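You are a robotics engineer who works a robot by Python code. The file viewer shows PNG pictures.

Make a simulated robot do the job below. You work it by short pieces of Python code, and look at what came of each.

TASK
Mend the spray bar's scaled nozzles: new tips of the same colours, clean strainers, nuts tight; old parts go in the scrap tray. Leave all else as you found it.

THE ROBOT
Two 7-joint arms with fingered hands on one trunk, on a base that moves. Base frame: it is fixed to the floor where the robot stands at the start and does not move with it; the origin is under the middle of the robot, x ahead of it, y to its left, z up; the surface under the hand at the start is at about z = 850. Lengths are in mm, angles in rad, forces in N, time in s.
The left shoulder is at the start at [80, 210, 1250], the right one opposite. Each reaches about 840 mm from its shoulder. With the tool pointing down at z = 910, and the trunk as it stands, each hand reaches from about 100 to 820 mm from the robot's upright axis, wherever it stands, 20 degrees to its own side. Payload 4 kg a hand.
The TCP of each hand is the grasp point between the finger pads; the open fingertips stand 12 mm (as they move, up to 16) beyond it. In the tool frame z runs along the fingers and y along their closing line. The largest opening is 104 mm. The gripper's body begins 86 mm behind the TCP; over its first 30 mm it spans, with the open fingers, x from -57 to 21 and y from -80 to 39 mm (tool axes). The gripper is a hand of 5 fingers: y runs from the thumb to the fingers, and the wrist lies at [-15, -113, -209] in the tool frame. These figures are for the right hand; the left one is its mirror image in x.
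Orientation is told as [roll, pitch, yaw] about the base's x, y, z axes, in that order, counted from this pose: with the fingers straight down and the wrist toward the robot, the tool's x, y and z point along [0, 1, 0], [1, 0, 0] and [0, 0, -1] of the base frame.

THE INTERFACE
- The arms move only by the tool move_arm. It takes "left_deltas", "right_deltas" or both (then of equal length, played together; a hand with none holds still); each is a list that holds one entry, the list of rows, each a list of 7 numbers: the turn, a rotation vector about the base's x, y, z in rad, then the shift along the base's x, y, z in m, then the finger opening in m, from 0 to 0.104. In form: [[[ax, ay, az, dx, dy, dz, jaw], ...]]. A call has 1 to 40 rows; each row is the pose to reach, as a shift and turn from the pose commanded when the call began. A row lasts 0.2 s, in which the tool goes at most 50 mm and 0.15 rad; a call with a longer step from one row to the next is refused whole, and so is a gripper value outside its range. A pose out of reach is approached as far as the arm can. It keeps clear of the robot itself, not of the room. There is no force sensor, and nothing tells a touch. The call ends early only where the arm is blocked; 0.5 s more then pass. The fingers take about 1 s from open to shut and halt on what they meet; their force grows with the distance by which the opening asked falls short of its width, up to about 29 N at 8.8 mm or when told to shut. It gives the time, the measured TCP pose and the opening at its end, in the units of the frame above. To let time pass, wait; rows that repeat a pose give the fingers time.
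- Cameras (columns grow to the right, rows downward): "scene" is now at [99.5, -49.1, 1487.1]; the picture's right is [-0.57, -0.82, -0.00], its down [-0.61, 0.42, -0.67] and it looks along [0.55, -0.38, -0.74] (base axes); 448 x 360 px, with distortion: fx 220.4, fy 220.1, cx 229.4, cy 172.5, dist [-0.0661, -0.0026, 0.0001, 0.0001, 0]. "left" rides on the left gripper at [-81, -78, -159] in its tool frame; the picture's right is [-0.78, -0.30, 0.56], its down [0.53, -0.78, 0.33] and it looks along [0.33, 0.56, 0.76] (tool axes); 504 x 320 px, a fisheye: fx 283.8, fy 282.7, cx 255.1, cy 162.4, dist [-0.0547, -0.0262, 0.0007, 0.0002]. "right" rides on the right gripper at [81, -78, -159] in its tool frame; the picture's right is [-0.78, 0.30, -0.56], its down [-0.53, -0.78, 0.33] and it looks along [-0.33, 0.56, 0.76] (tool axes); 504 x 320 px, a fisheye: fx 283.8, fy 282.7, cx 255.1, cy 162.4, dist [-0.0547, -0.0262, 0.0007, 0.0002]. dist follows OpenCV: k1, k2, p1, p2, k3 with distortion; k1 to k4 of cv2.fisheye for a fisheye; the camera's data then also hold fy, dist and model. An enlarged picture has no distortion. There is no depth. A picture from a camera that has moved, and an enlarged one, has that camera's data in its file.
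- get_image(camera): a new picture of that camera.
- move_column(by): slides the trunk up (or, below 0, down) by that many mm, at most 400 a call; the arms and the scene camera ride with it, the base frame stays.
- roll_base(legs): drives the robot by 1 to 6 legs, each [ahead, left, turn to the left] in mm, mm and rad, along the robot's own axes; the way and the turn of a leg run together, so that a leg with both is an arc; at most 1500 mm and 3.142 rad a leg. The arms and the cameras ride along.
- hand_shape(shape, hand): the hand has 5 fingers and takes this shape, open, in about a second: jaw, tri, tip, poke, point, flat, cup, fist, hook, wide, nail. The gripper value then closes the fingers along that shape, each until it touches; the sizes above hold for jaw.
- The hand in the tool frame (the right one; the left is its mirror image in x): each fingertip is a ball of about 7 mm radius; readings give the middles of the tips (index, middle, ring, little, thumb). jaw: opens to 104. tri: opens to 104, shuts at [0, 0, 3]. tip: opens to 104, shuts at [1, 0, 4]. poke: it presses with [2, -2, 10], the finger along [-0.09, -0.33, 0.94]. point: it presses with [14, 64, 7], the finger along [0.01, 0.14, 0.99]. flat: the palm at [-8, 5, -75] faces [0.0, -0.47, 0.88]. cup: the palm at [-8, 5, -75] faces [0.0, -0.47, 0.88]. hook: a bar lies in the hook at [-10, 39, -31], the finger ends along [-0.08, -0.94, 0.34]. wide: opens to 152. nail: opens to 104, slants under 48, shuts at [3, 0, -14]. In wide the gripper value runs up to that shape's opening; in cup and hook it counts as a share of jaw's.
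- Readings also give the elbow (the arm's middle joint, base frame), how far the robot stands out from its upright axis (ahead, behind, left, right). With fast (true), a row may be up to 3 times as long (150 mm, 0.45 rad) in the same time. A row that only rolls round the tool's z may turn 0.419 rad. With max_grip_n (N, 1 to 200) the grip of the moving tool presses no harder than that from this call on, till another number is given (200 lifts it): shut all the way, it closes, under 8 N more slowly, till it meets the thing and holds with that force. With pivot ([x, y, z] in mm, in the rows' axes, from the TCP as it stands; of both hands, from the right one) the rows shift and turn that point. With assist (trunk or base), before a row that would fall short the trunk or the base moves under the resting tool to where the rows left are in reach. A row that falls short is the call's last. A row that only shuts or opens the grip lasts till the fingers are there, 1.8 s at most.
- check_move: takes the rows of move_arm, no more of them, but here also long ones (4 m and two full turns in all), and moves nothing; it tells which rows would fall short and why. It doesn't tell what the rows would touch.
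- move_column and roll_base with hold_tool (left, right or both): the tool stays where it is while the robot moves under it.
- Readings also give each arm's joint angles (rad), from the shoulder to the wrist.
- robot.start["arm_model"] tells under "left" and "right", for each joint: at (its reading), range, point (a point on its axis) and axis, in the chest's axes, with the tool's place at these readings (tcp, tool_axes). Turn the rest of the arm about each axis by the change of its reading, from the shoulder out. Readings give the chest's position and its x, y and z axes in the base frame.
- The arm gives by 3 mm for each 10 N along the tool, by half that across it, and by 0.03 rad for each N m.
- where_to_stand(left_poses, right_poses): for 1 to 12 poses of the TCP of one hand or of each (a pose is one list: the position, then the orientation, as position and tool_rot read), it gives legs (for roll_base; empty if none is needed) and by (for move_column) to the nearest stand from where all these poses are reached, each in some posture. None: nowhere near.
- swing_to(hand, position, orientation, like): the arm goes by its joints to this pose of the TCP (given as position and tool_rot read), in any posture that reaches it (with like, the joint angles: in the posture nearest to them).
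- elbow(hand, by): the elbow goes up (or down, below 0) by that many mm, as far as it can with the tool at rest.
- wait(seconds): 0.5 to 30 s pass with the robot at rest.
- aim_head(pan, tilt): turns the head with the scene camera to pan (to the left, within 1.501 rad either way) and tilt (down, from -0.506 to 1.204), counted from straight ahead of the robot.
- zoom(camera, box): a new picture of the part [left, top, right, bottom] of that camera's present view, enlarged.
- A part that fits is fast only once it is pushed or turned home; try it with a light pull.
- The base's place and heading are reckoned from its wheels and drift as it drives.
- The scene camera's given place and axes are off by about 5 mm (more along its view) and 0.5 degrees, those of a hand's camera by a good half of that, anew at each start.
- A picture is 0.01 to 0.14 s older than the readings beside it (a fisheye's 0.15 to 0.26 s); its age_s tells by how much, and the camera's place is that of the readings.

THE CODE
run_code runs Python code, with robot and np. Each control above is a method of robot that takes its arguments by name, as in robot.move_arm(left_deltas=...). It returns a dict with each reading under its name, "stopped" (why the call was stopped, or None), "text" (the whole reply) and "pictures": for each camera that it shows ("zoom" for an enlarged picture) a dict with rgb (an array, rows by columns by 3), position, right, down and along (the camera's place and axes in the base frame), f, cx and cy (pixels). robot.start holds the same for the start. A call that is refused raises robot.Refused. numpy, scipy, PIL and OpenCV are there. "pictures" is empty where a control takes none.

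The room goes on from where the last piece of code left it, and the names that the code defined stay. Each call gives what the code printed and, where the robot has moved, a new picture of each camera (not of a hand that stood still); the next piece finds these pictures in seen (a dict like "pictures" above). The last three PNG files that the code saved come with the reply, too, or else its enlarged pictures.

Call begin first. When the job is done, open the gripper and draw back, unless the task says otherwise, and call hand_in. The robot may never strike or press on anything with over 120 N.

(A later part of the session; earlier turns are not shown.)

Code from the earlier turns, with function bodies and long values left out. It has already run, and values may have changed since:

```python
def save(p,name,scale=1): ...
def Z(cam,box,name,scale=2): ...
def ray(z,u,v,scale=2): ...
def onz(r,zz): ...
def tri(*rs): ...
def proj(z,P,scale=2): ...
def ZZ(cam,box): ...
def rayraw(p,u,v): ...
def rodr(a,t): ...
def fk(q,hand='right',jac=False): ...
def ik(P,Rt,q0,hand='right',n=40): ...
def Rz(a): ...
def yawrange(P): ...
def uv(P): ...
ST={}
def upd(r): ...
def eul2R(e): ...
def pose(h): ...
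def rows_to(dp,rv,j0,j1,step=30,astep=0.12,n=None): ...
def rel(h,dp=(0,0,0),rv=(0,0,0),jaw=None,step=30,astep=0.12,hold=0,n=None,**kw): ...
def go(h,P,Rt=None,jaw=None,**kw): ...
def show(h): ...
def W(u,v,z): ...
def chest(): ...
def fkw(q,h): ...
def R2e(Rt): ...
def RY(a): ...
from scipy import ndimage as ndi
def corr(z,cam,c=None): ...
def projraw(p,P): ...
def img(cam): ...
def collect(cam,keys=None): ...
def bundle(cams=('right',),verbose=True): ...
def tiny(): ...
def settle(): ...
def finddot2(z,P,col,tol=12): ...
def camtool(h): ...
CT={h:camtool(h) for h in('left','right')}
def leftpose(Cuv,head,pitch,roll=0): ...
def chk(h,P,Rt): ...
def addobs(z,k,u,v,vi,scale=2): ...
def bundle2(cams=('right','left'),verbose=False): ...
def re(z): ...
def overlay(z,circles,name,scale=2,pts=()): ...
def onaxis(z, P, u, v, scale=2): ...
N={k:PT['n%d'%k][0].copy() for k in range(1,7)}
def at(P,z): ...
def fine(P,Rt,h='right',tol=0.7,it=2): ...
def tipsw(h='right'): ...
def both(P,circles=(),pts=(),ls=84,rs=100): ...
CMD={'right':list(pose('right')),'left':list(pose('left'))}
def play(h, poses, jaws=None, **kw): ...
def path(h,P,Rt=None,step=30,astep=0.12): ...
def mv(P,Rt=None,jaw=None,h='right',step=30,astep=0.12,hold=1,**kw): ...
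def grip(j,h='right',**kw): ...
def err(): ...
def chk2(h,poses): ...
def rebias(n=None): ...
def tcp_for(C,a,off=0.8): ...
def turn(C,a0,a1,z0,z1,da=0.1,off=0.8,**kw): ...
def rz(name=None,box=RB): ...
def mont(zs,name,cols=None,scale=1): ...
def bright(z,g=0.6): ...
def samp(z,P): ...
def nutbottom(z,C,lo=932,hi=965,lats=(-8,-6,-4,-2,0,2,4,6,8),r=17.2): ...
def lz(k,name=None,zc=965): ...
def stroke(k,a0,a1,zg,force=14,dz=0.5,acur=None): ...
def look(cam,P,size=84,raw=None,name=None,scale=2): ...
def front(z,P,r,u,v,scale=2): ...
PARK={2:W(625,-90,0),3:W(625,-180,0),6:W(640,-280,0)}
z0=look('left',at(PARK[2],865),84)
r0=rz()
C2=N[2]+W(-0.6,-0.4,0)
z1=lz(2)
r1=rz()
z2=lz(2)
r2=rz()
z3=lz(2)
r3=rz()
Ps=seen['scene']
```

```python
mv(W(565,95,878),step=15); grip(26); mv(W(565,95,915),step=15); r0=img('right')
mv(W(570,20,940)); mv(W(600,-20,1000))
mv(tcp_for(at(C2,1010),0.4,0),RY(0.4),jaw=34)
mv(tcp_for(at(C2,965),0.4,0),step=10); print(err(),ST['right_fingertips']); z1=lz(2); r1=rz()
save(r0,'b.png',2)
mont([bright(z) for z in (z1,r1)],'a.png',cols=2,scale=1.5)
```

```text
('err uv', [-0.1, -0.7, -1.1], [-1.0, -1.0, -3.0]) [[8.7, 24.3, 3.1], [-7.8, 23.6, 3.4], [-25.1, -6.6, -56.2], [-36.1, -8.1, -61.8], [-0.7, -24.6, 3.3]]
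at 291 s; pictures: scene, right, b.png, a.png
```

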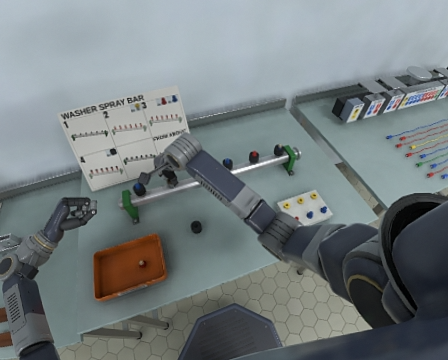

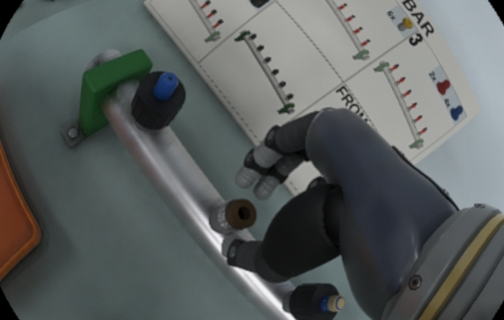

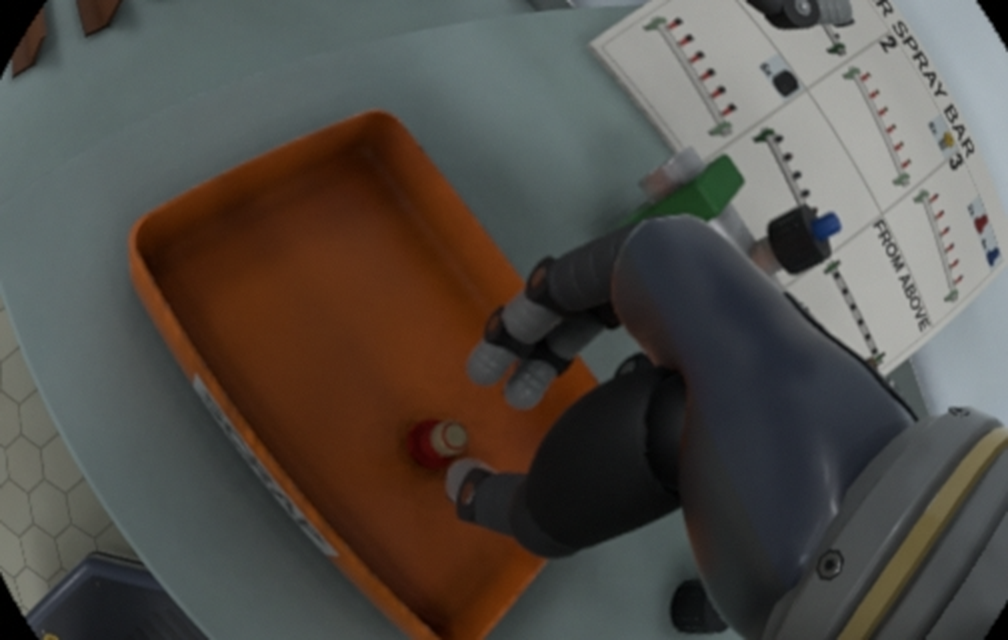

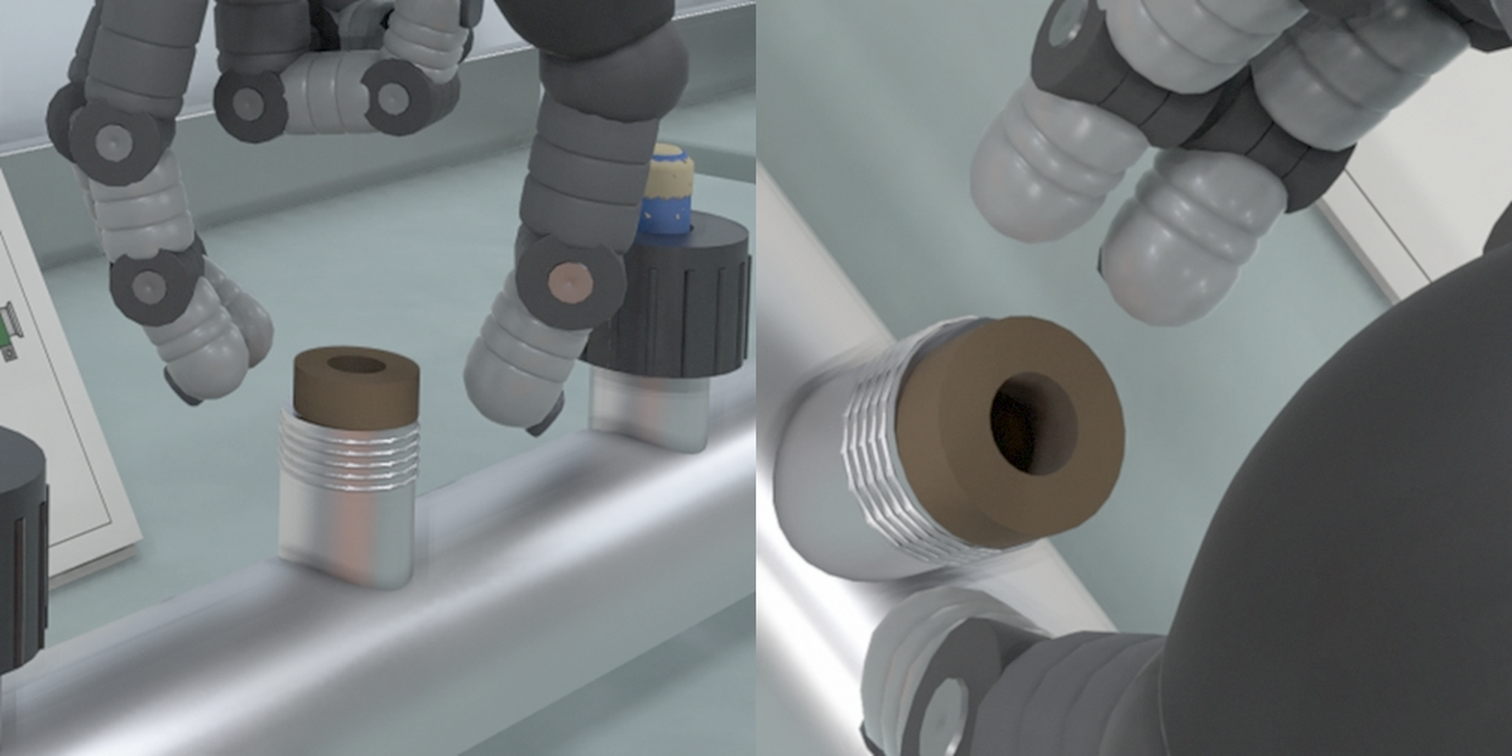

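```python
mv(tcp_for(at(C2,963),0.4,0)); grip(0,max_grip_n=4); settle(); print(ST['right_opening'],ST['right_fingertips']); z1=lz(2); r1=rz()
mv(CMD['right'][0]+[0,0,8],step=3); z2=lz(2); r2=rz()
mv(CMD['right'][0]+[0,0,26],step=4); z3=lz(2); r3=rz(); print(err(),ST['right_opening'],ST['right_fingertips'])
mont([bright(z) for z in (z1,z2,z3,r1,r2,r3)],'a.png'); save(z3,'b.png',2)
```

```text
15.8 [[9.4, 14.3, 3.9], [-9.6, 15.6, 3.5], [-25.6, -6.2, -61.1], [-36.2, -7.3, -65.6], [0.5, -14.3, 2.4]]
('err uv', [-0.5, -0.5, -0.5], [-0.0, -2.0, -3.0]) 15.7 [[9.4, 14.3, 3.9], [-9.1, 15.9, 4.1], [-25.6, -6.2, -61.1], [-36.2, -7.3, -65.6], [0.5, -14.3, 2.4]]
at 296 s; pictures: scene, right, a.png, b.png
```

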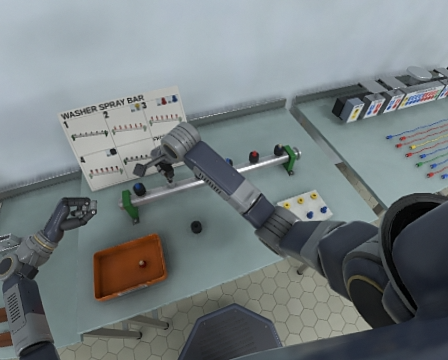

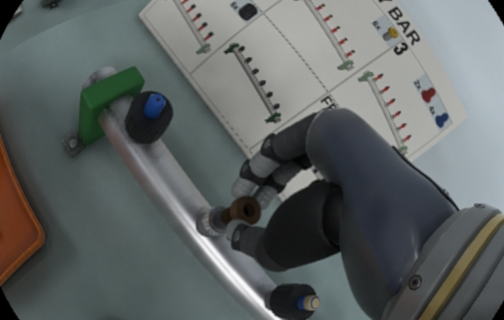

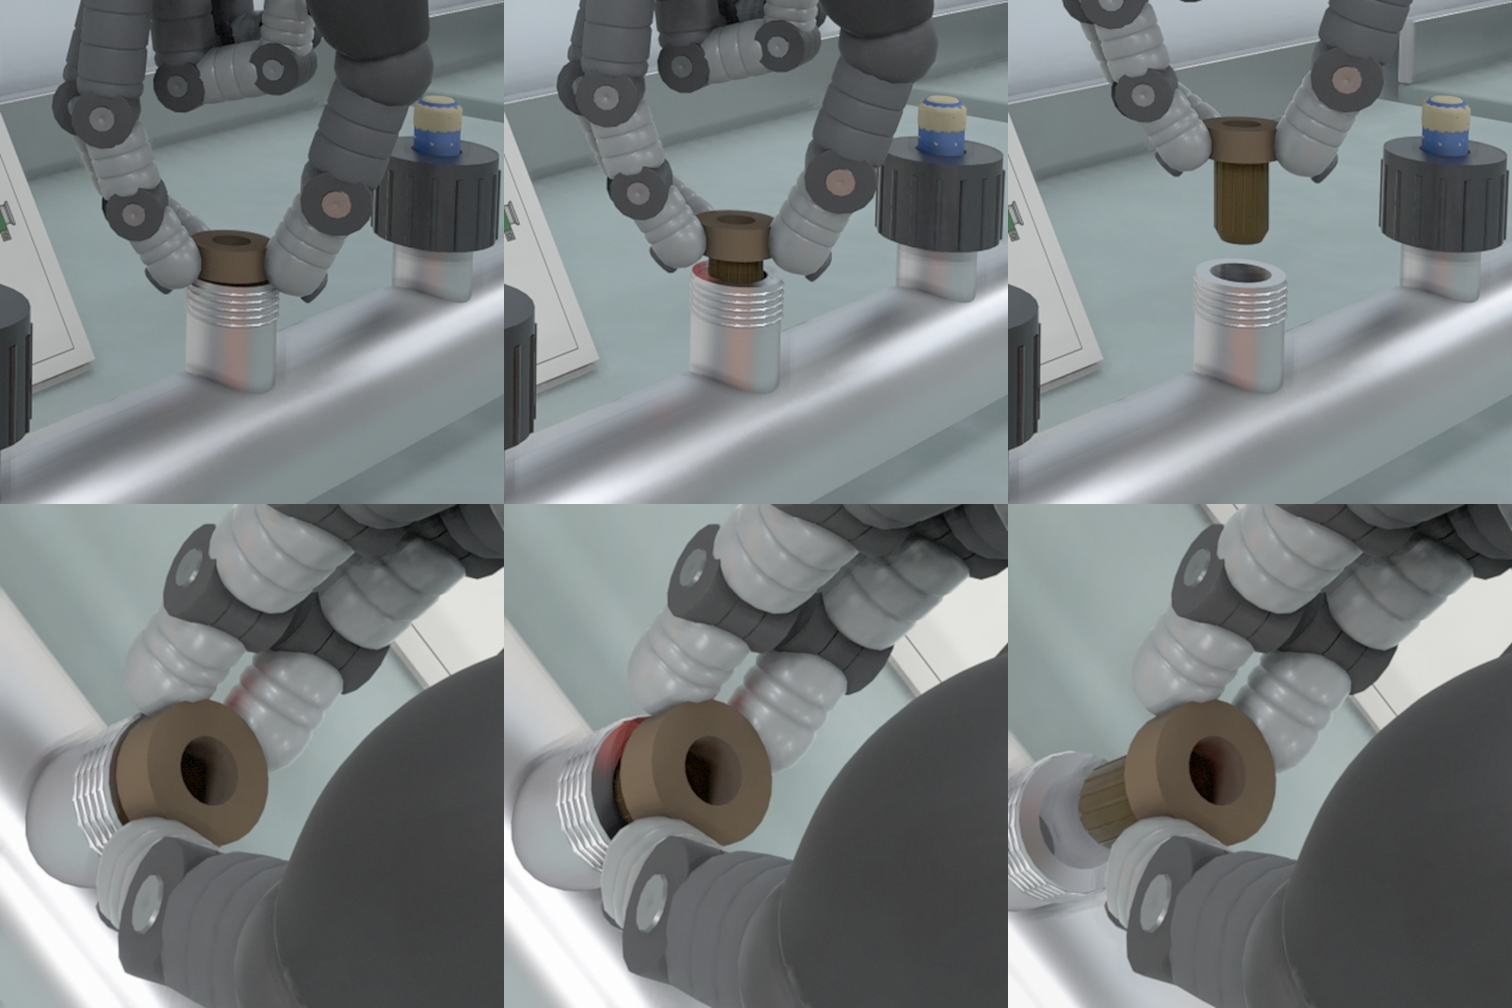

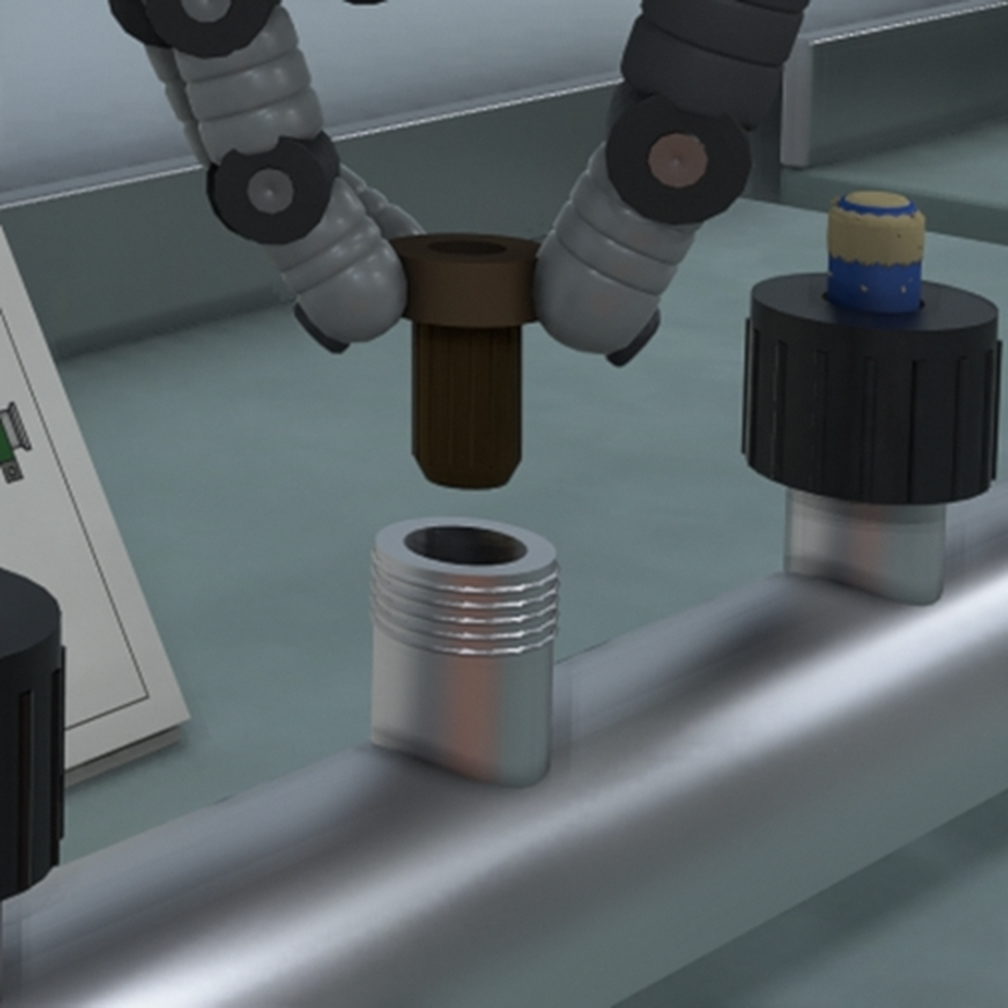

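```python
REF_STR=r3; REF_STR_CMD=[CMD['right'][0].copy(),CMD['right'][1].copy()]
def to_tray(u,v,zrel,jaw):
    mv(at(CMD['right'][0],1030)); mv(W(600,-20,1010),RY(0.4),step=40); mv(W(570,20,945)); mv(W(u,v,925)); mv(W(u,v,zrel),step=15)
    o=ST['right_opening']; grip(jaw); mv(W(u,v,925),step=15); r0=img('right'); mv(W(570,20,945)); mv(W(600,-20,1010)); return o,r0
o,r0=to_tray(585,130,883,32); print(o); save(r0,'a.png',2)
STR={1:W(579.4,-399.7,884),2:W(578.7,-454.8,884),3:W(577.9,-509.9,884)}
mv(at(STR[1],1000),RY(0.4),step=40,jaw=34); mv(at(STR[1],915)); print(err(),ST['right_elbow'],ST['right_joint angles'])
zr,zl_=both(at(STR[1],884),[(STR[1],10.4),(STR[1],4.8),(STR[2],10.4),(STR[2],4.8)],rs=120)
```

```text
14.6
('err uv', [-0.8, 0.5, 0.4], [3.0, -1.0, -5.0]) [143.4, -356.7, 1008.8] [0.681, 0.07, 0.056, 1.829, 0.578, -1.588, -1.037]
at 311 s; pictures: scene, right, a.png, r.png, l.png
```

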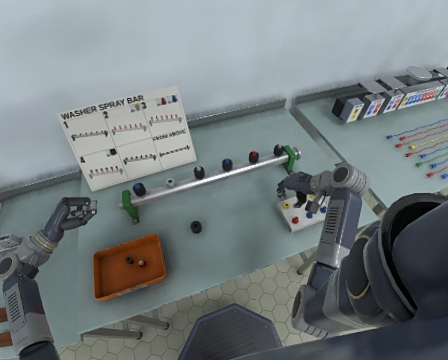

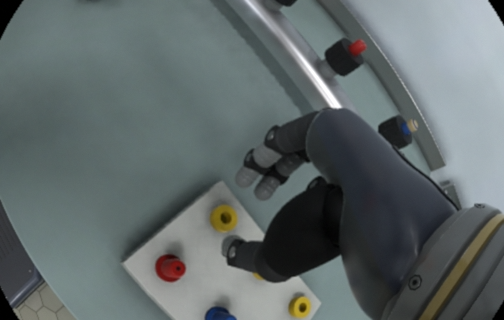

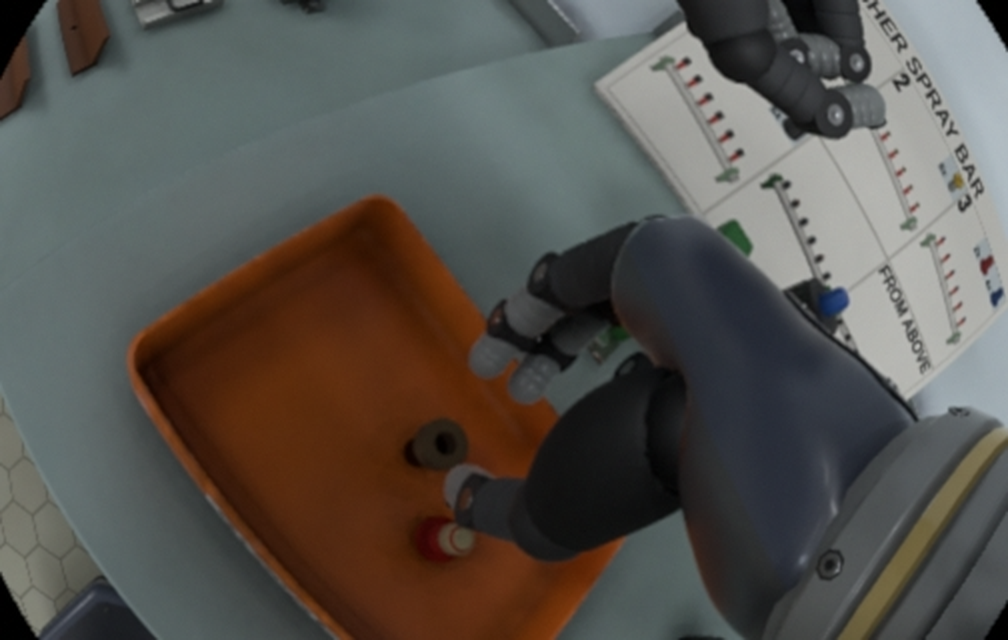

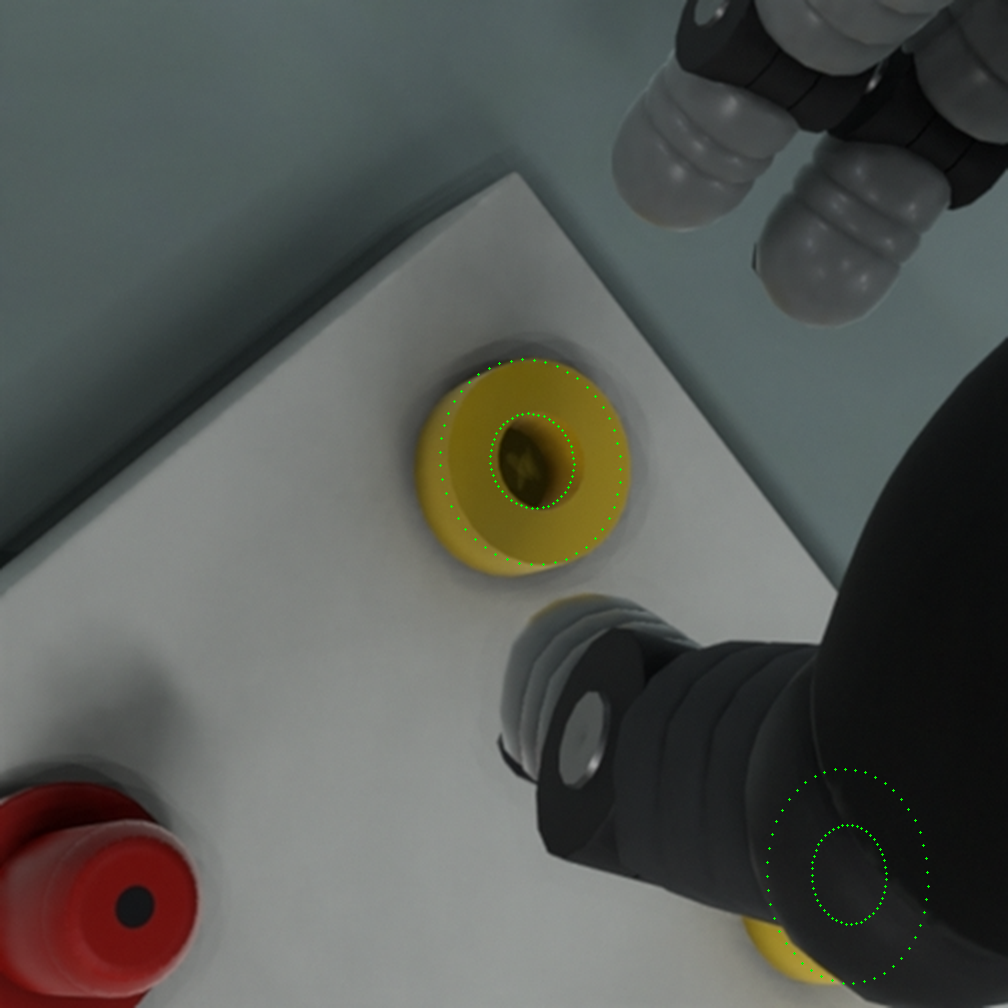

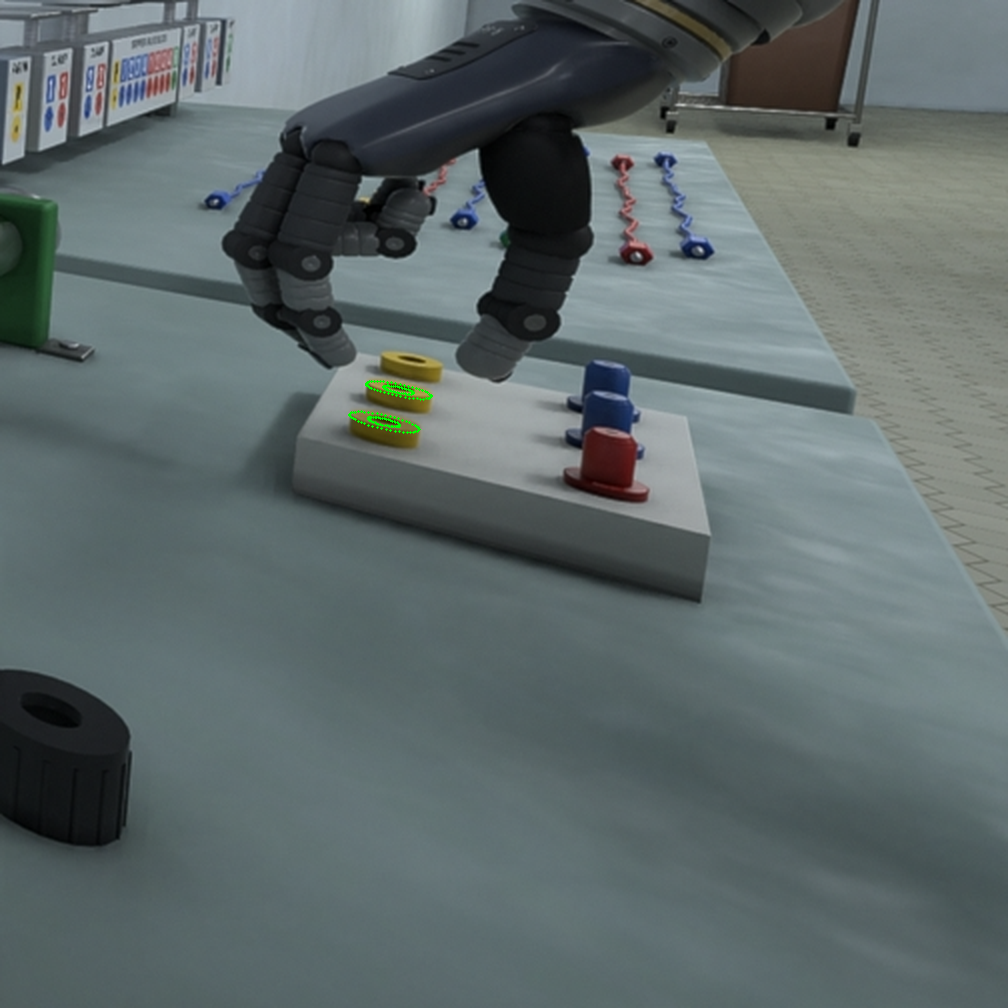

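```python
zs=[];rs=[]
S=STR[1]+W(0.3,-0.5,0)
for h in (889,886.5,884.5):
    mv(at(S,h),step=8,jaw=32); print(h,err(),ST['right_fingertips']); z=look('left',at(S,884),42); zs.append(bright(z)); rs.append(bright(rz()))
mont(zs+rs,'a.png')
```

```text
889 ('err uv', [-0.5, -0.7, -0.6], [3.0, -1.0, -5.0]) [[8.6, 23.5, 3.6], [-8.7, 23.6, 3.9], [-25.2, -7.4, -56.3], [-35.5, -7.9, -61.7], [-0.3, -24.3, 2.7]]
886.5 ('err uv', [-0.9, -1.0, 1.8], [-1.0, -1.0, -4.0]) [[8.6, 23.5, 3.6], [-8.7, 23.6, 3.9], [-25.2, -7.4, -56.3], [-35.5, -7.9, -61.7], [-0.2, -24.6, 2.8]]
884.5 ('err uv', [-0.8, -0.6, 3.7], [-3.0, -1.0, -5.0]) [[8.6, 23.5, 3.6], [-8.7, 23.6, 3.9], [-25.2, -7.4, -56.3], [-35.5, -7.9, -61.7], [-0.2, -24.6, 2.8]]
at 313 s; pictures: scene, right, a.png
```

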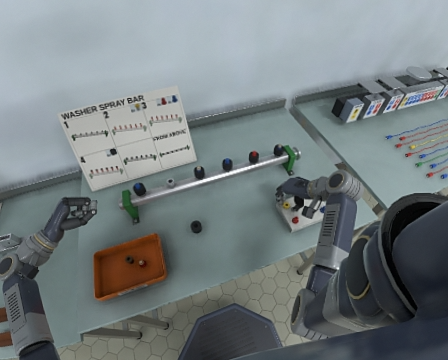

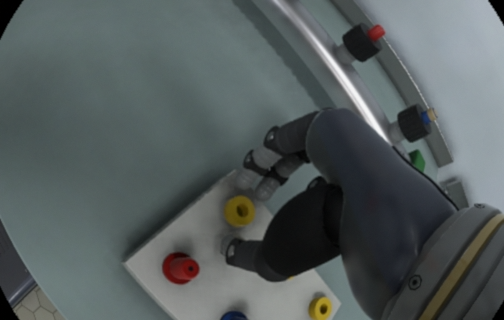

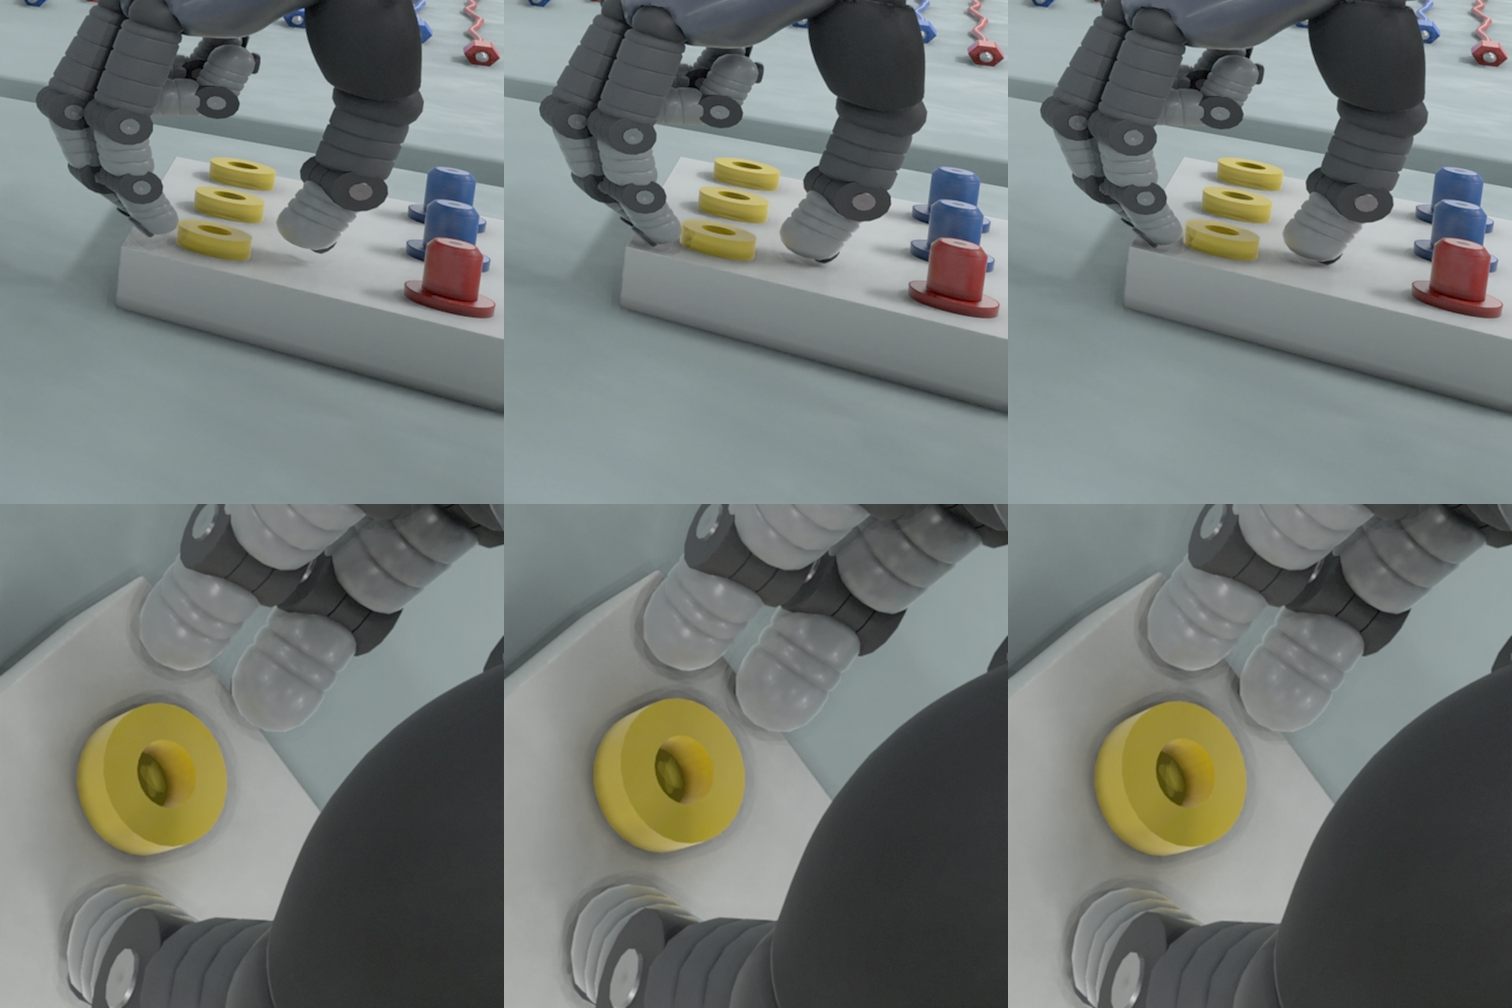

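```python
mv(at(S,886.7))
# right camera in the tool frame (calibrated), for the fixed zoom box
def toolcam(z):
    c0,C0=CT['right']; o=dict(z); o.update(position=c0,right=C0[:,0],down=C0[:,1],along=C0[:,2]); return corr(o,'right')
print(CT['right'][1].round(4).tolist())
cts=[camtool('right')]; print(cts[0][0], CT['right'][0])
r1=rz('a.png'); tc=toolcam(r1)
for zt in (-3,-1,1,2.5,4): print(zt,'old',onz(ray(tc,209,266,1),zt),'new',onz(ray(tc,178,268,1),zt))
for q in [(1,(188,113)),(2,(283,175))]: print(onz(ray(tc,*q[1],1),3.7))
print(err())
```

```text
[[-0.7768, -0.5347, -0.3326], [0.2963, -0.7765, 0.556], [-0.5556, 0.3334, 0.7617]]
[  79.94  -78.7  -157.64] [  80.78  -78.03 -159.79]
-3 old [ 0.74  2.39 -3.  ] new [ 5.17 -0.35 -3.  ]
-1 old [-0.26  3.37 -1.  ] new [ 4.22  0.6  -1.  ]
1 old [-1.26  4.36  1.  ] new [3.27 1.55 1.  ]
2.5 old [-2.02  5.1   2.5 ] new [2.57 2.27 2.5 ]
4 old [-2.77  5.84  4.  ] new [1.86 2.98 4.  ]
[ 9.47 25.71  3.7 ]
[-9.49 25.79  3.7 ]
('err uv', [-1.4, -1.0, 1.7], [-2.0, 2.0, -4.0])
at 314 s; pictures: scene, a.png
```

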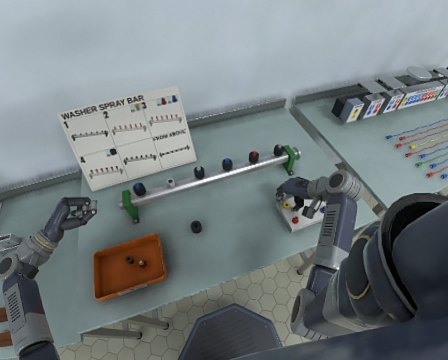

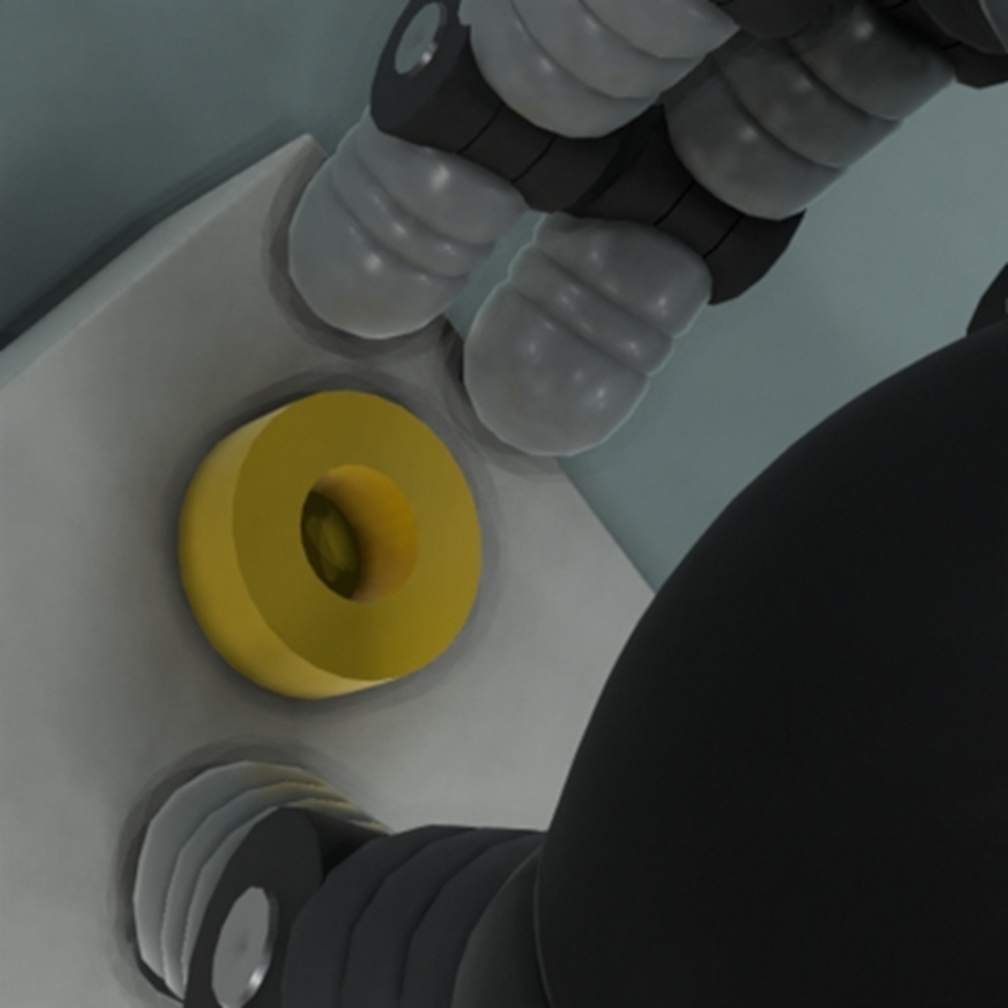

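```python
CT['right']=(np.array([81.,-78,-159]),CT['right'][1])
S=S+RY(0.4)@np.array([2.5,-0.7,0])
mv(at(S,889)); mv(at(S,886.7)); r0=rz(); print(err())
grip(0,max_grip_n=4); settle(); print(ST['right_opening'],ST['right_fingertips'],err()); r1=rz(); z1=look('left',at(S,890),42)
mv(at(S,894),step=3); r2=rz(); z2=look('left',at(S,890),42)
mv(at(S,922),step=5); r3=rz(); z3=look('left',at(S,900),42); print(ST['right_opening'],ST['right_fingertips'],err())
mont([bright(z) for z in (r0,r1,r3,z1,z2,z3)],'a.png')
```

```text
('err uv', [-1.2, 0.0, 1.2], [-0.0, -2.0, -4.0])
14.4 [[8.1, 11.3, 3.6], [-8.9, 16.4, 3.7], [-24.6, -5.4, -61.2], [-36.4, -6.5, -68.0], [-0.6, -13.7, 2.9]] ('err uv', [-1.6, 0.2, 1.6], [-1.0, -0.0, -4.0])
11.1 [[8.7, 12.4, 5.3], [-9.7, 16.4, 4.0], [-24.6, -5.4, -61.2], [-36.5, -6.2, -67.7], [-0.6, -13.7, 2.9]] ('err uv', [-0.5, -2.1, 1.7], [2.0, -1.0, -4.0])
at 320 s; pictures: scene, right, a.png
```

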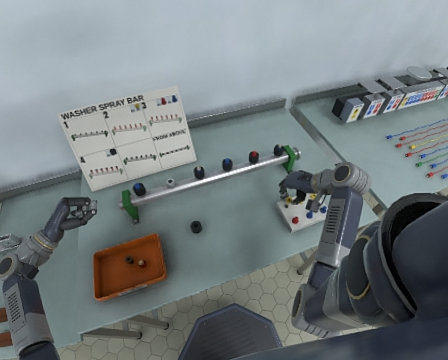

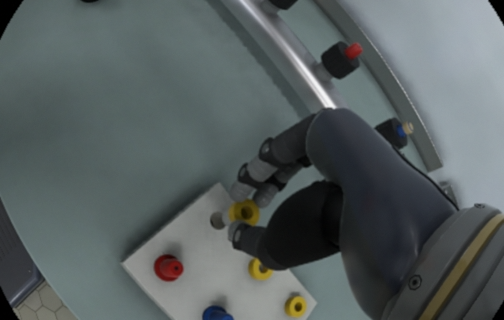

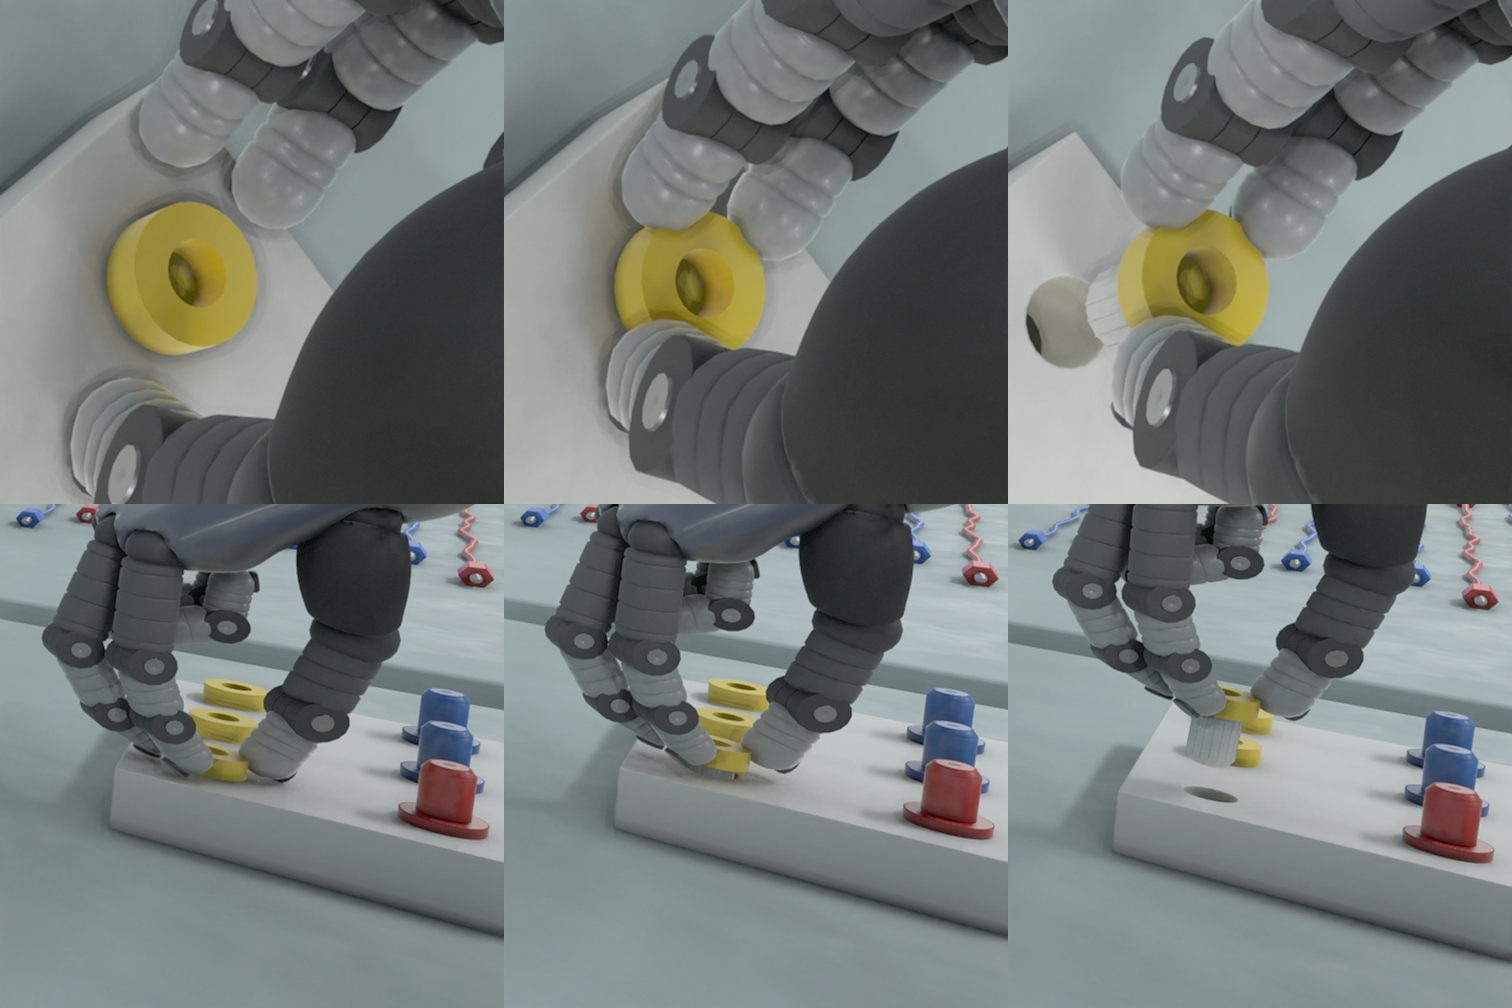

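```python
robot.wait(seconds=4); settle(); r4=rz(); z4=look('left',at(S,900),42)
def ymask(z):
    a=z['rgb'].astype(float); return ((a[...,0]+a[...,1])/2-a[...,2])/(a.sum(2)+30)>0.2
def ycen(z):
    m=ymask(z); lab,n=ndi.label(m); k=lab==(np.argmax(np.bincount(lab.ravel())[1:])+1); k=ndi.binary_fill_holes(k); yy,xx=np.nonzero(k); return round(xx.mean(),1),round(yy.mean(),1),int(k.sum()),xx.min(),xx.max()
print([ycen(r) for r in (r1,r2,r3,r4)]); print(ST['right_opening'],ST['right_fingertips'])
save(r4,'a.png',2); save(z4,'b.png',2)
```

```text
[(np.float64(188.6), np.float64(279.7), 14327, np.int64(110), np.int64(259)), (np.float64(186.0), np.float64(279.1), 14161, np.int64(107), np.int64(257)), (np.float64(188.9), np.float64(277.0), 13839, np.int64(111), np.int64(259)), (np.float64(22.9), np.float64(339.8), 5773, np.int64(0), np.int64(56))]
0.1 [[9.0, 3.7, 5.0], [-9.1, 4.4, 3.2], [-24.7, -6.0, -61.9], [-36.9, -7.2, -66.8], [-0.6, -4.2, 2.8]]
at 325 s; pictures: scene, right, a.png, b.png
```

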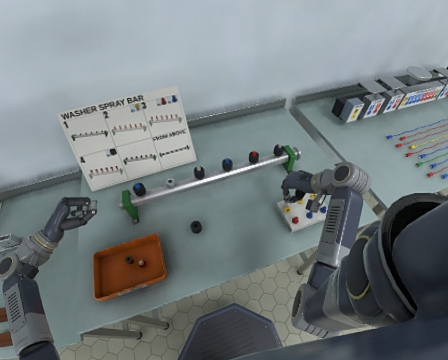

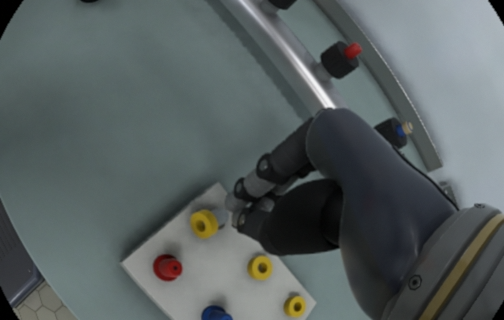

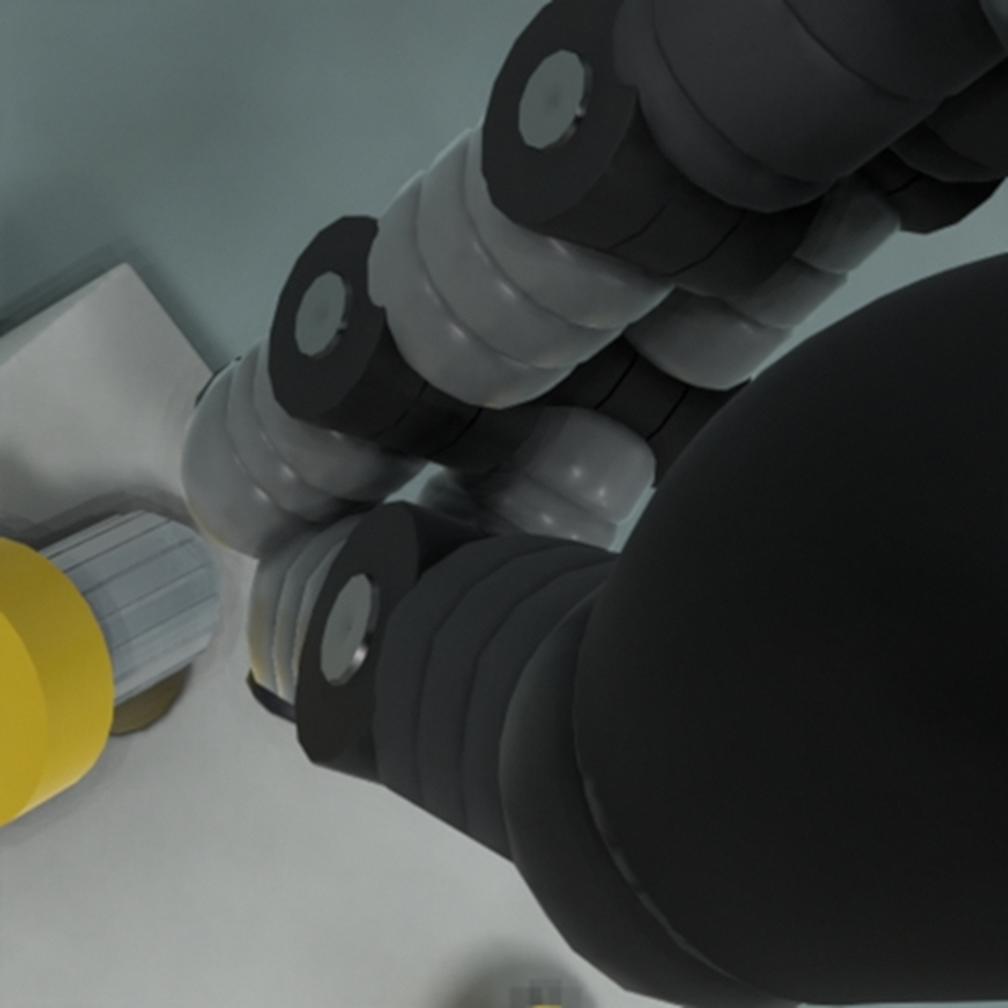

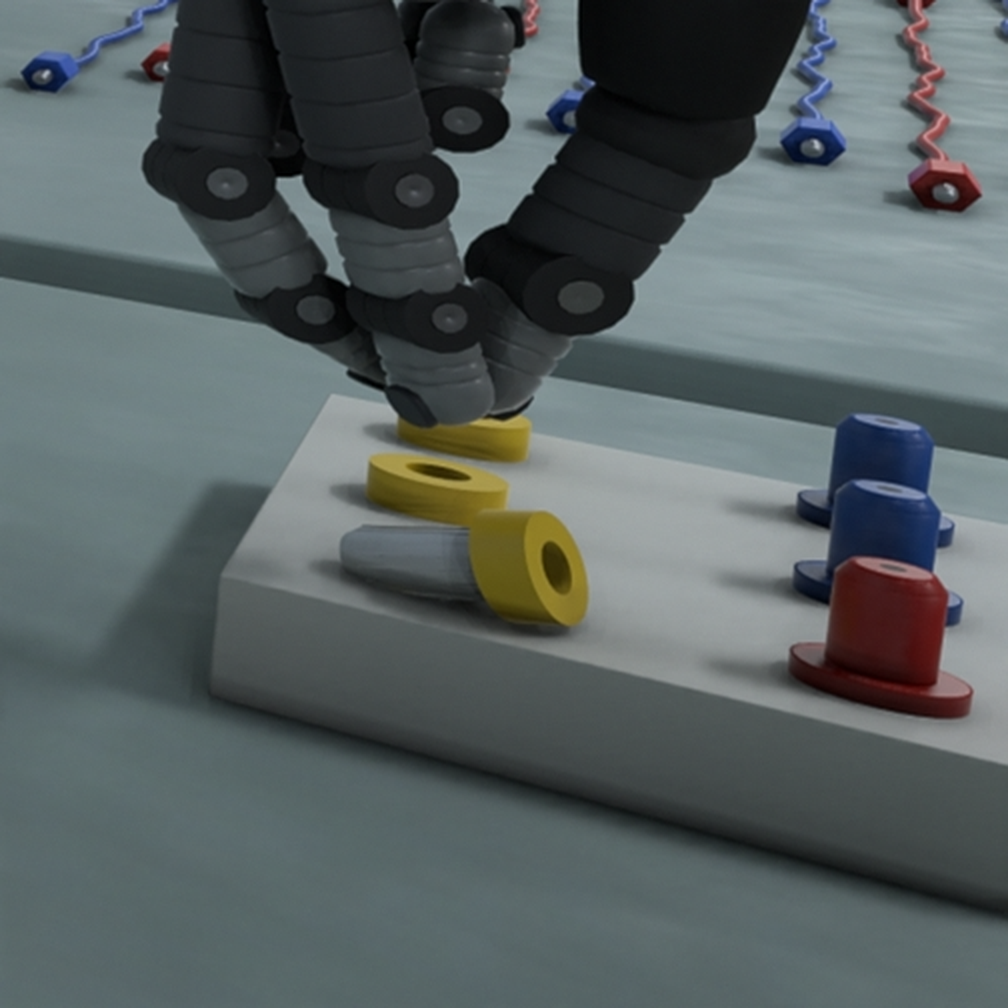

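```python
mv(at(S,945),step=10); grip(50)
SL=W(572,-399,886)
zA=look('right',SL,84,name='a.png')
mv(W(572,-420,945),RY(-0.7)); zB=look('right',SL,84,name='b.png')
zC=look('left',SL,42,name='c.png')
print(ST['right_joint angles'],ST['right_elbow'])
```

```text
[0.515, -0.089, -0.094, 2.08, -0.171, -1.358, 0.253] [115.3, -318.7, 1015.5]
at 330 s; pictures: scene, right, a.png, b.png, c.png
```

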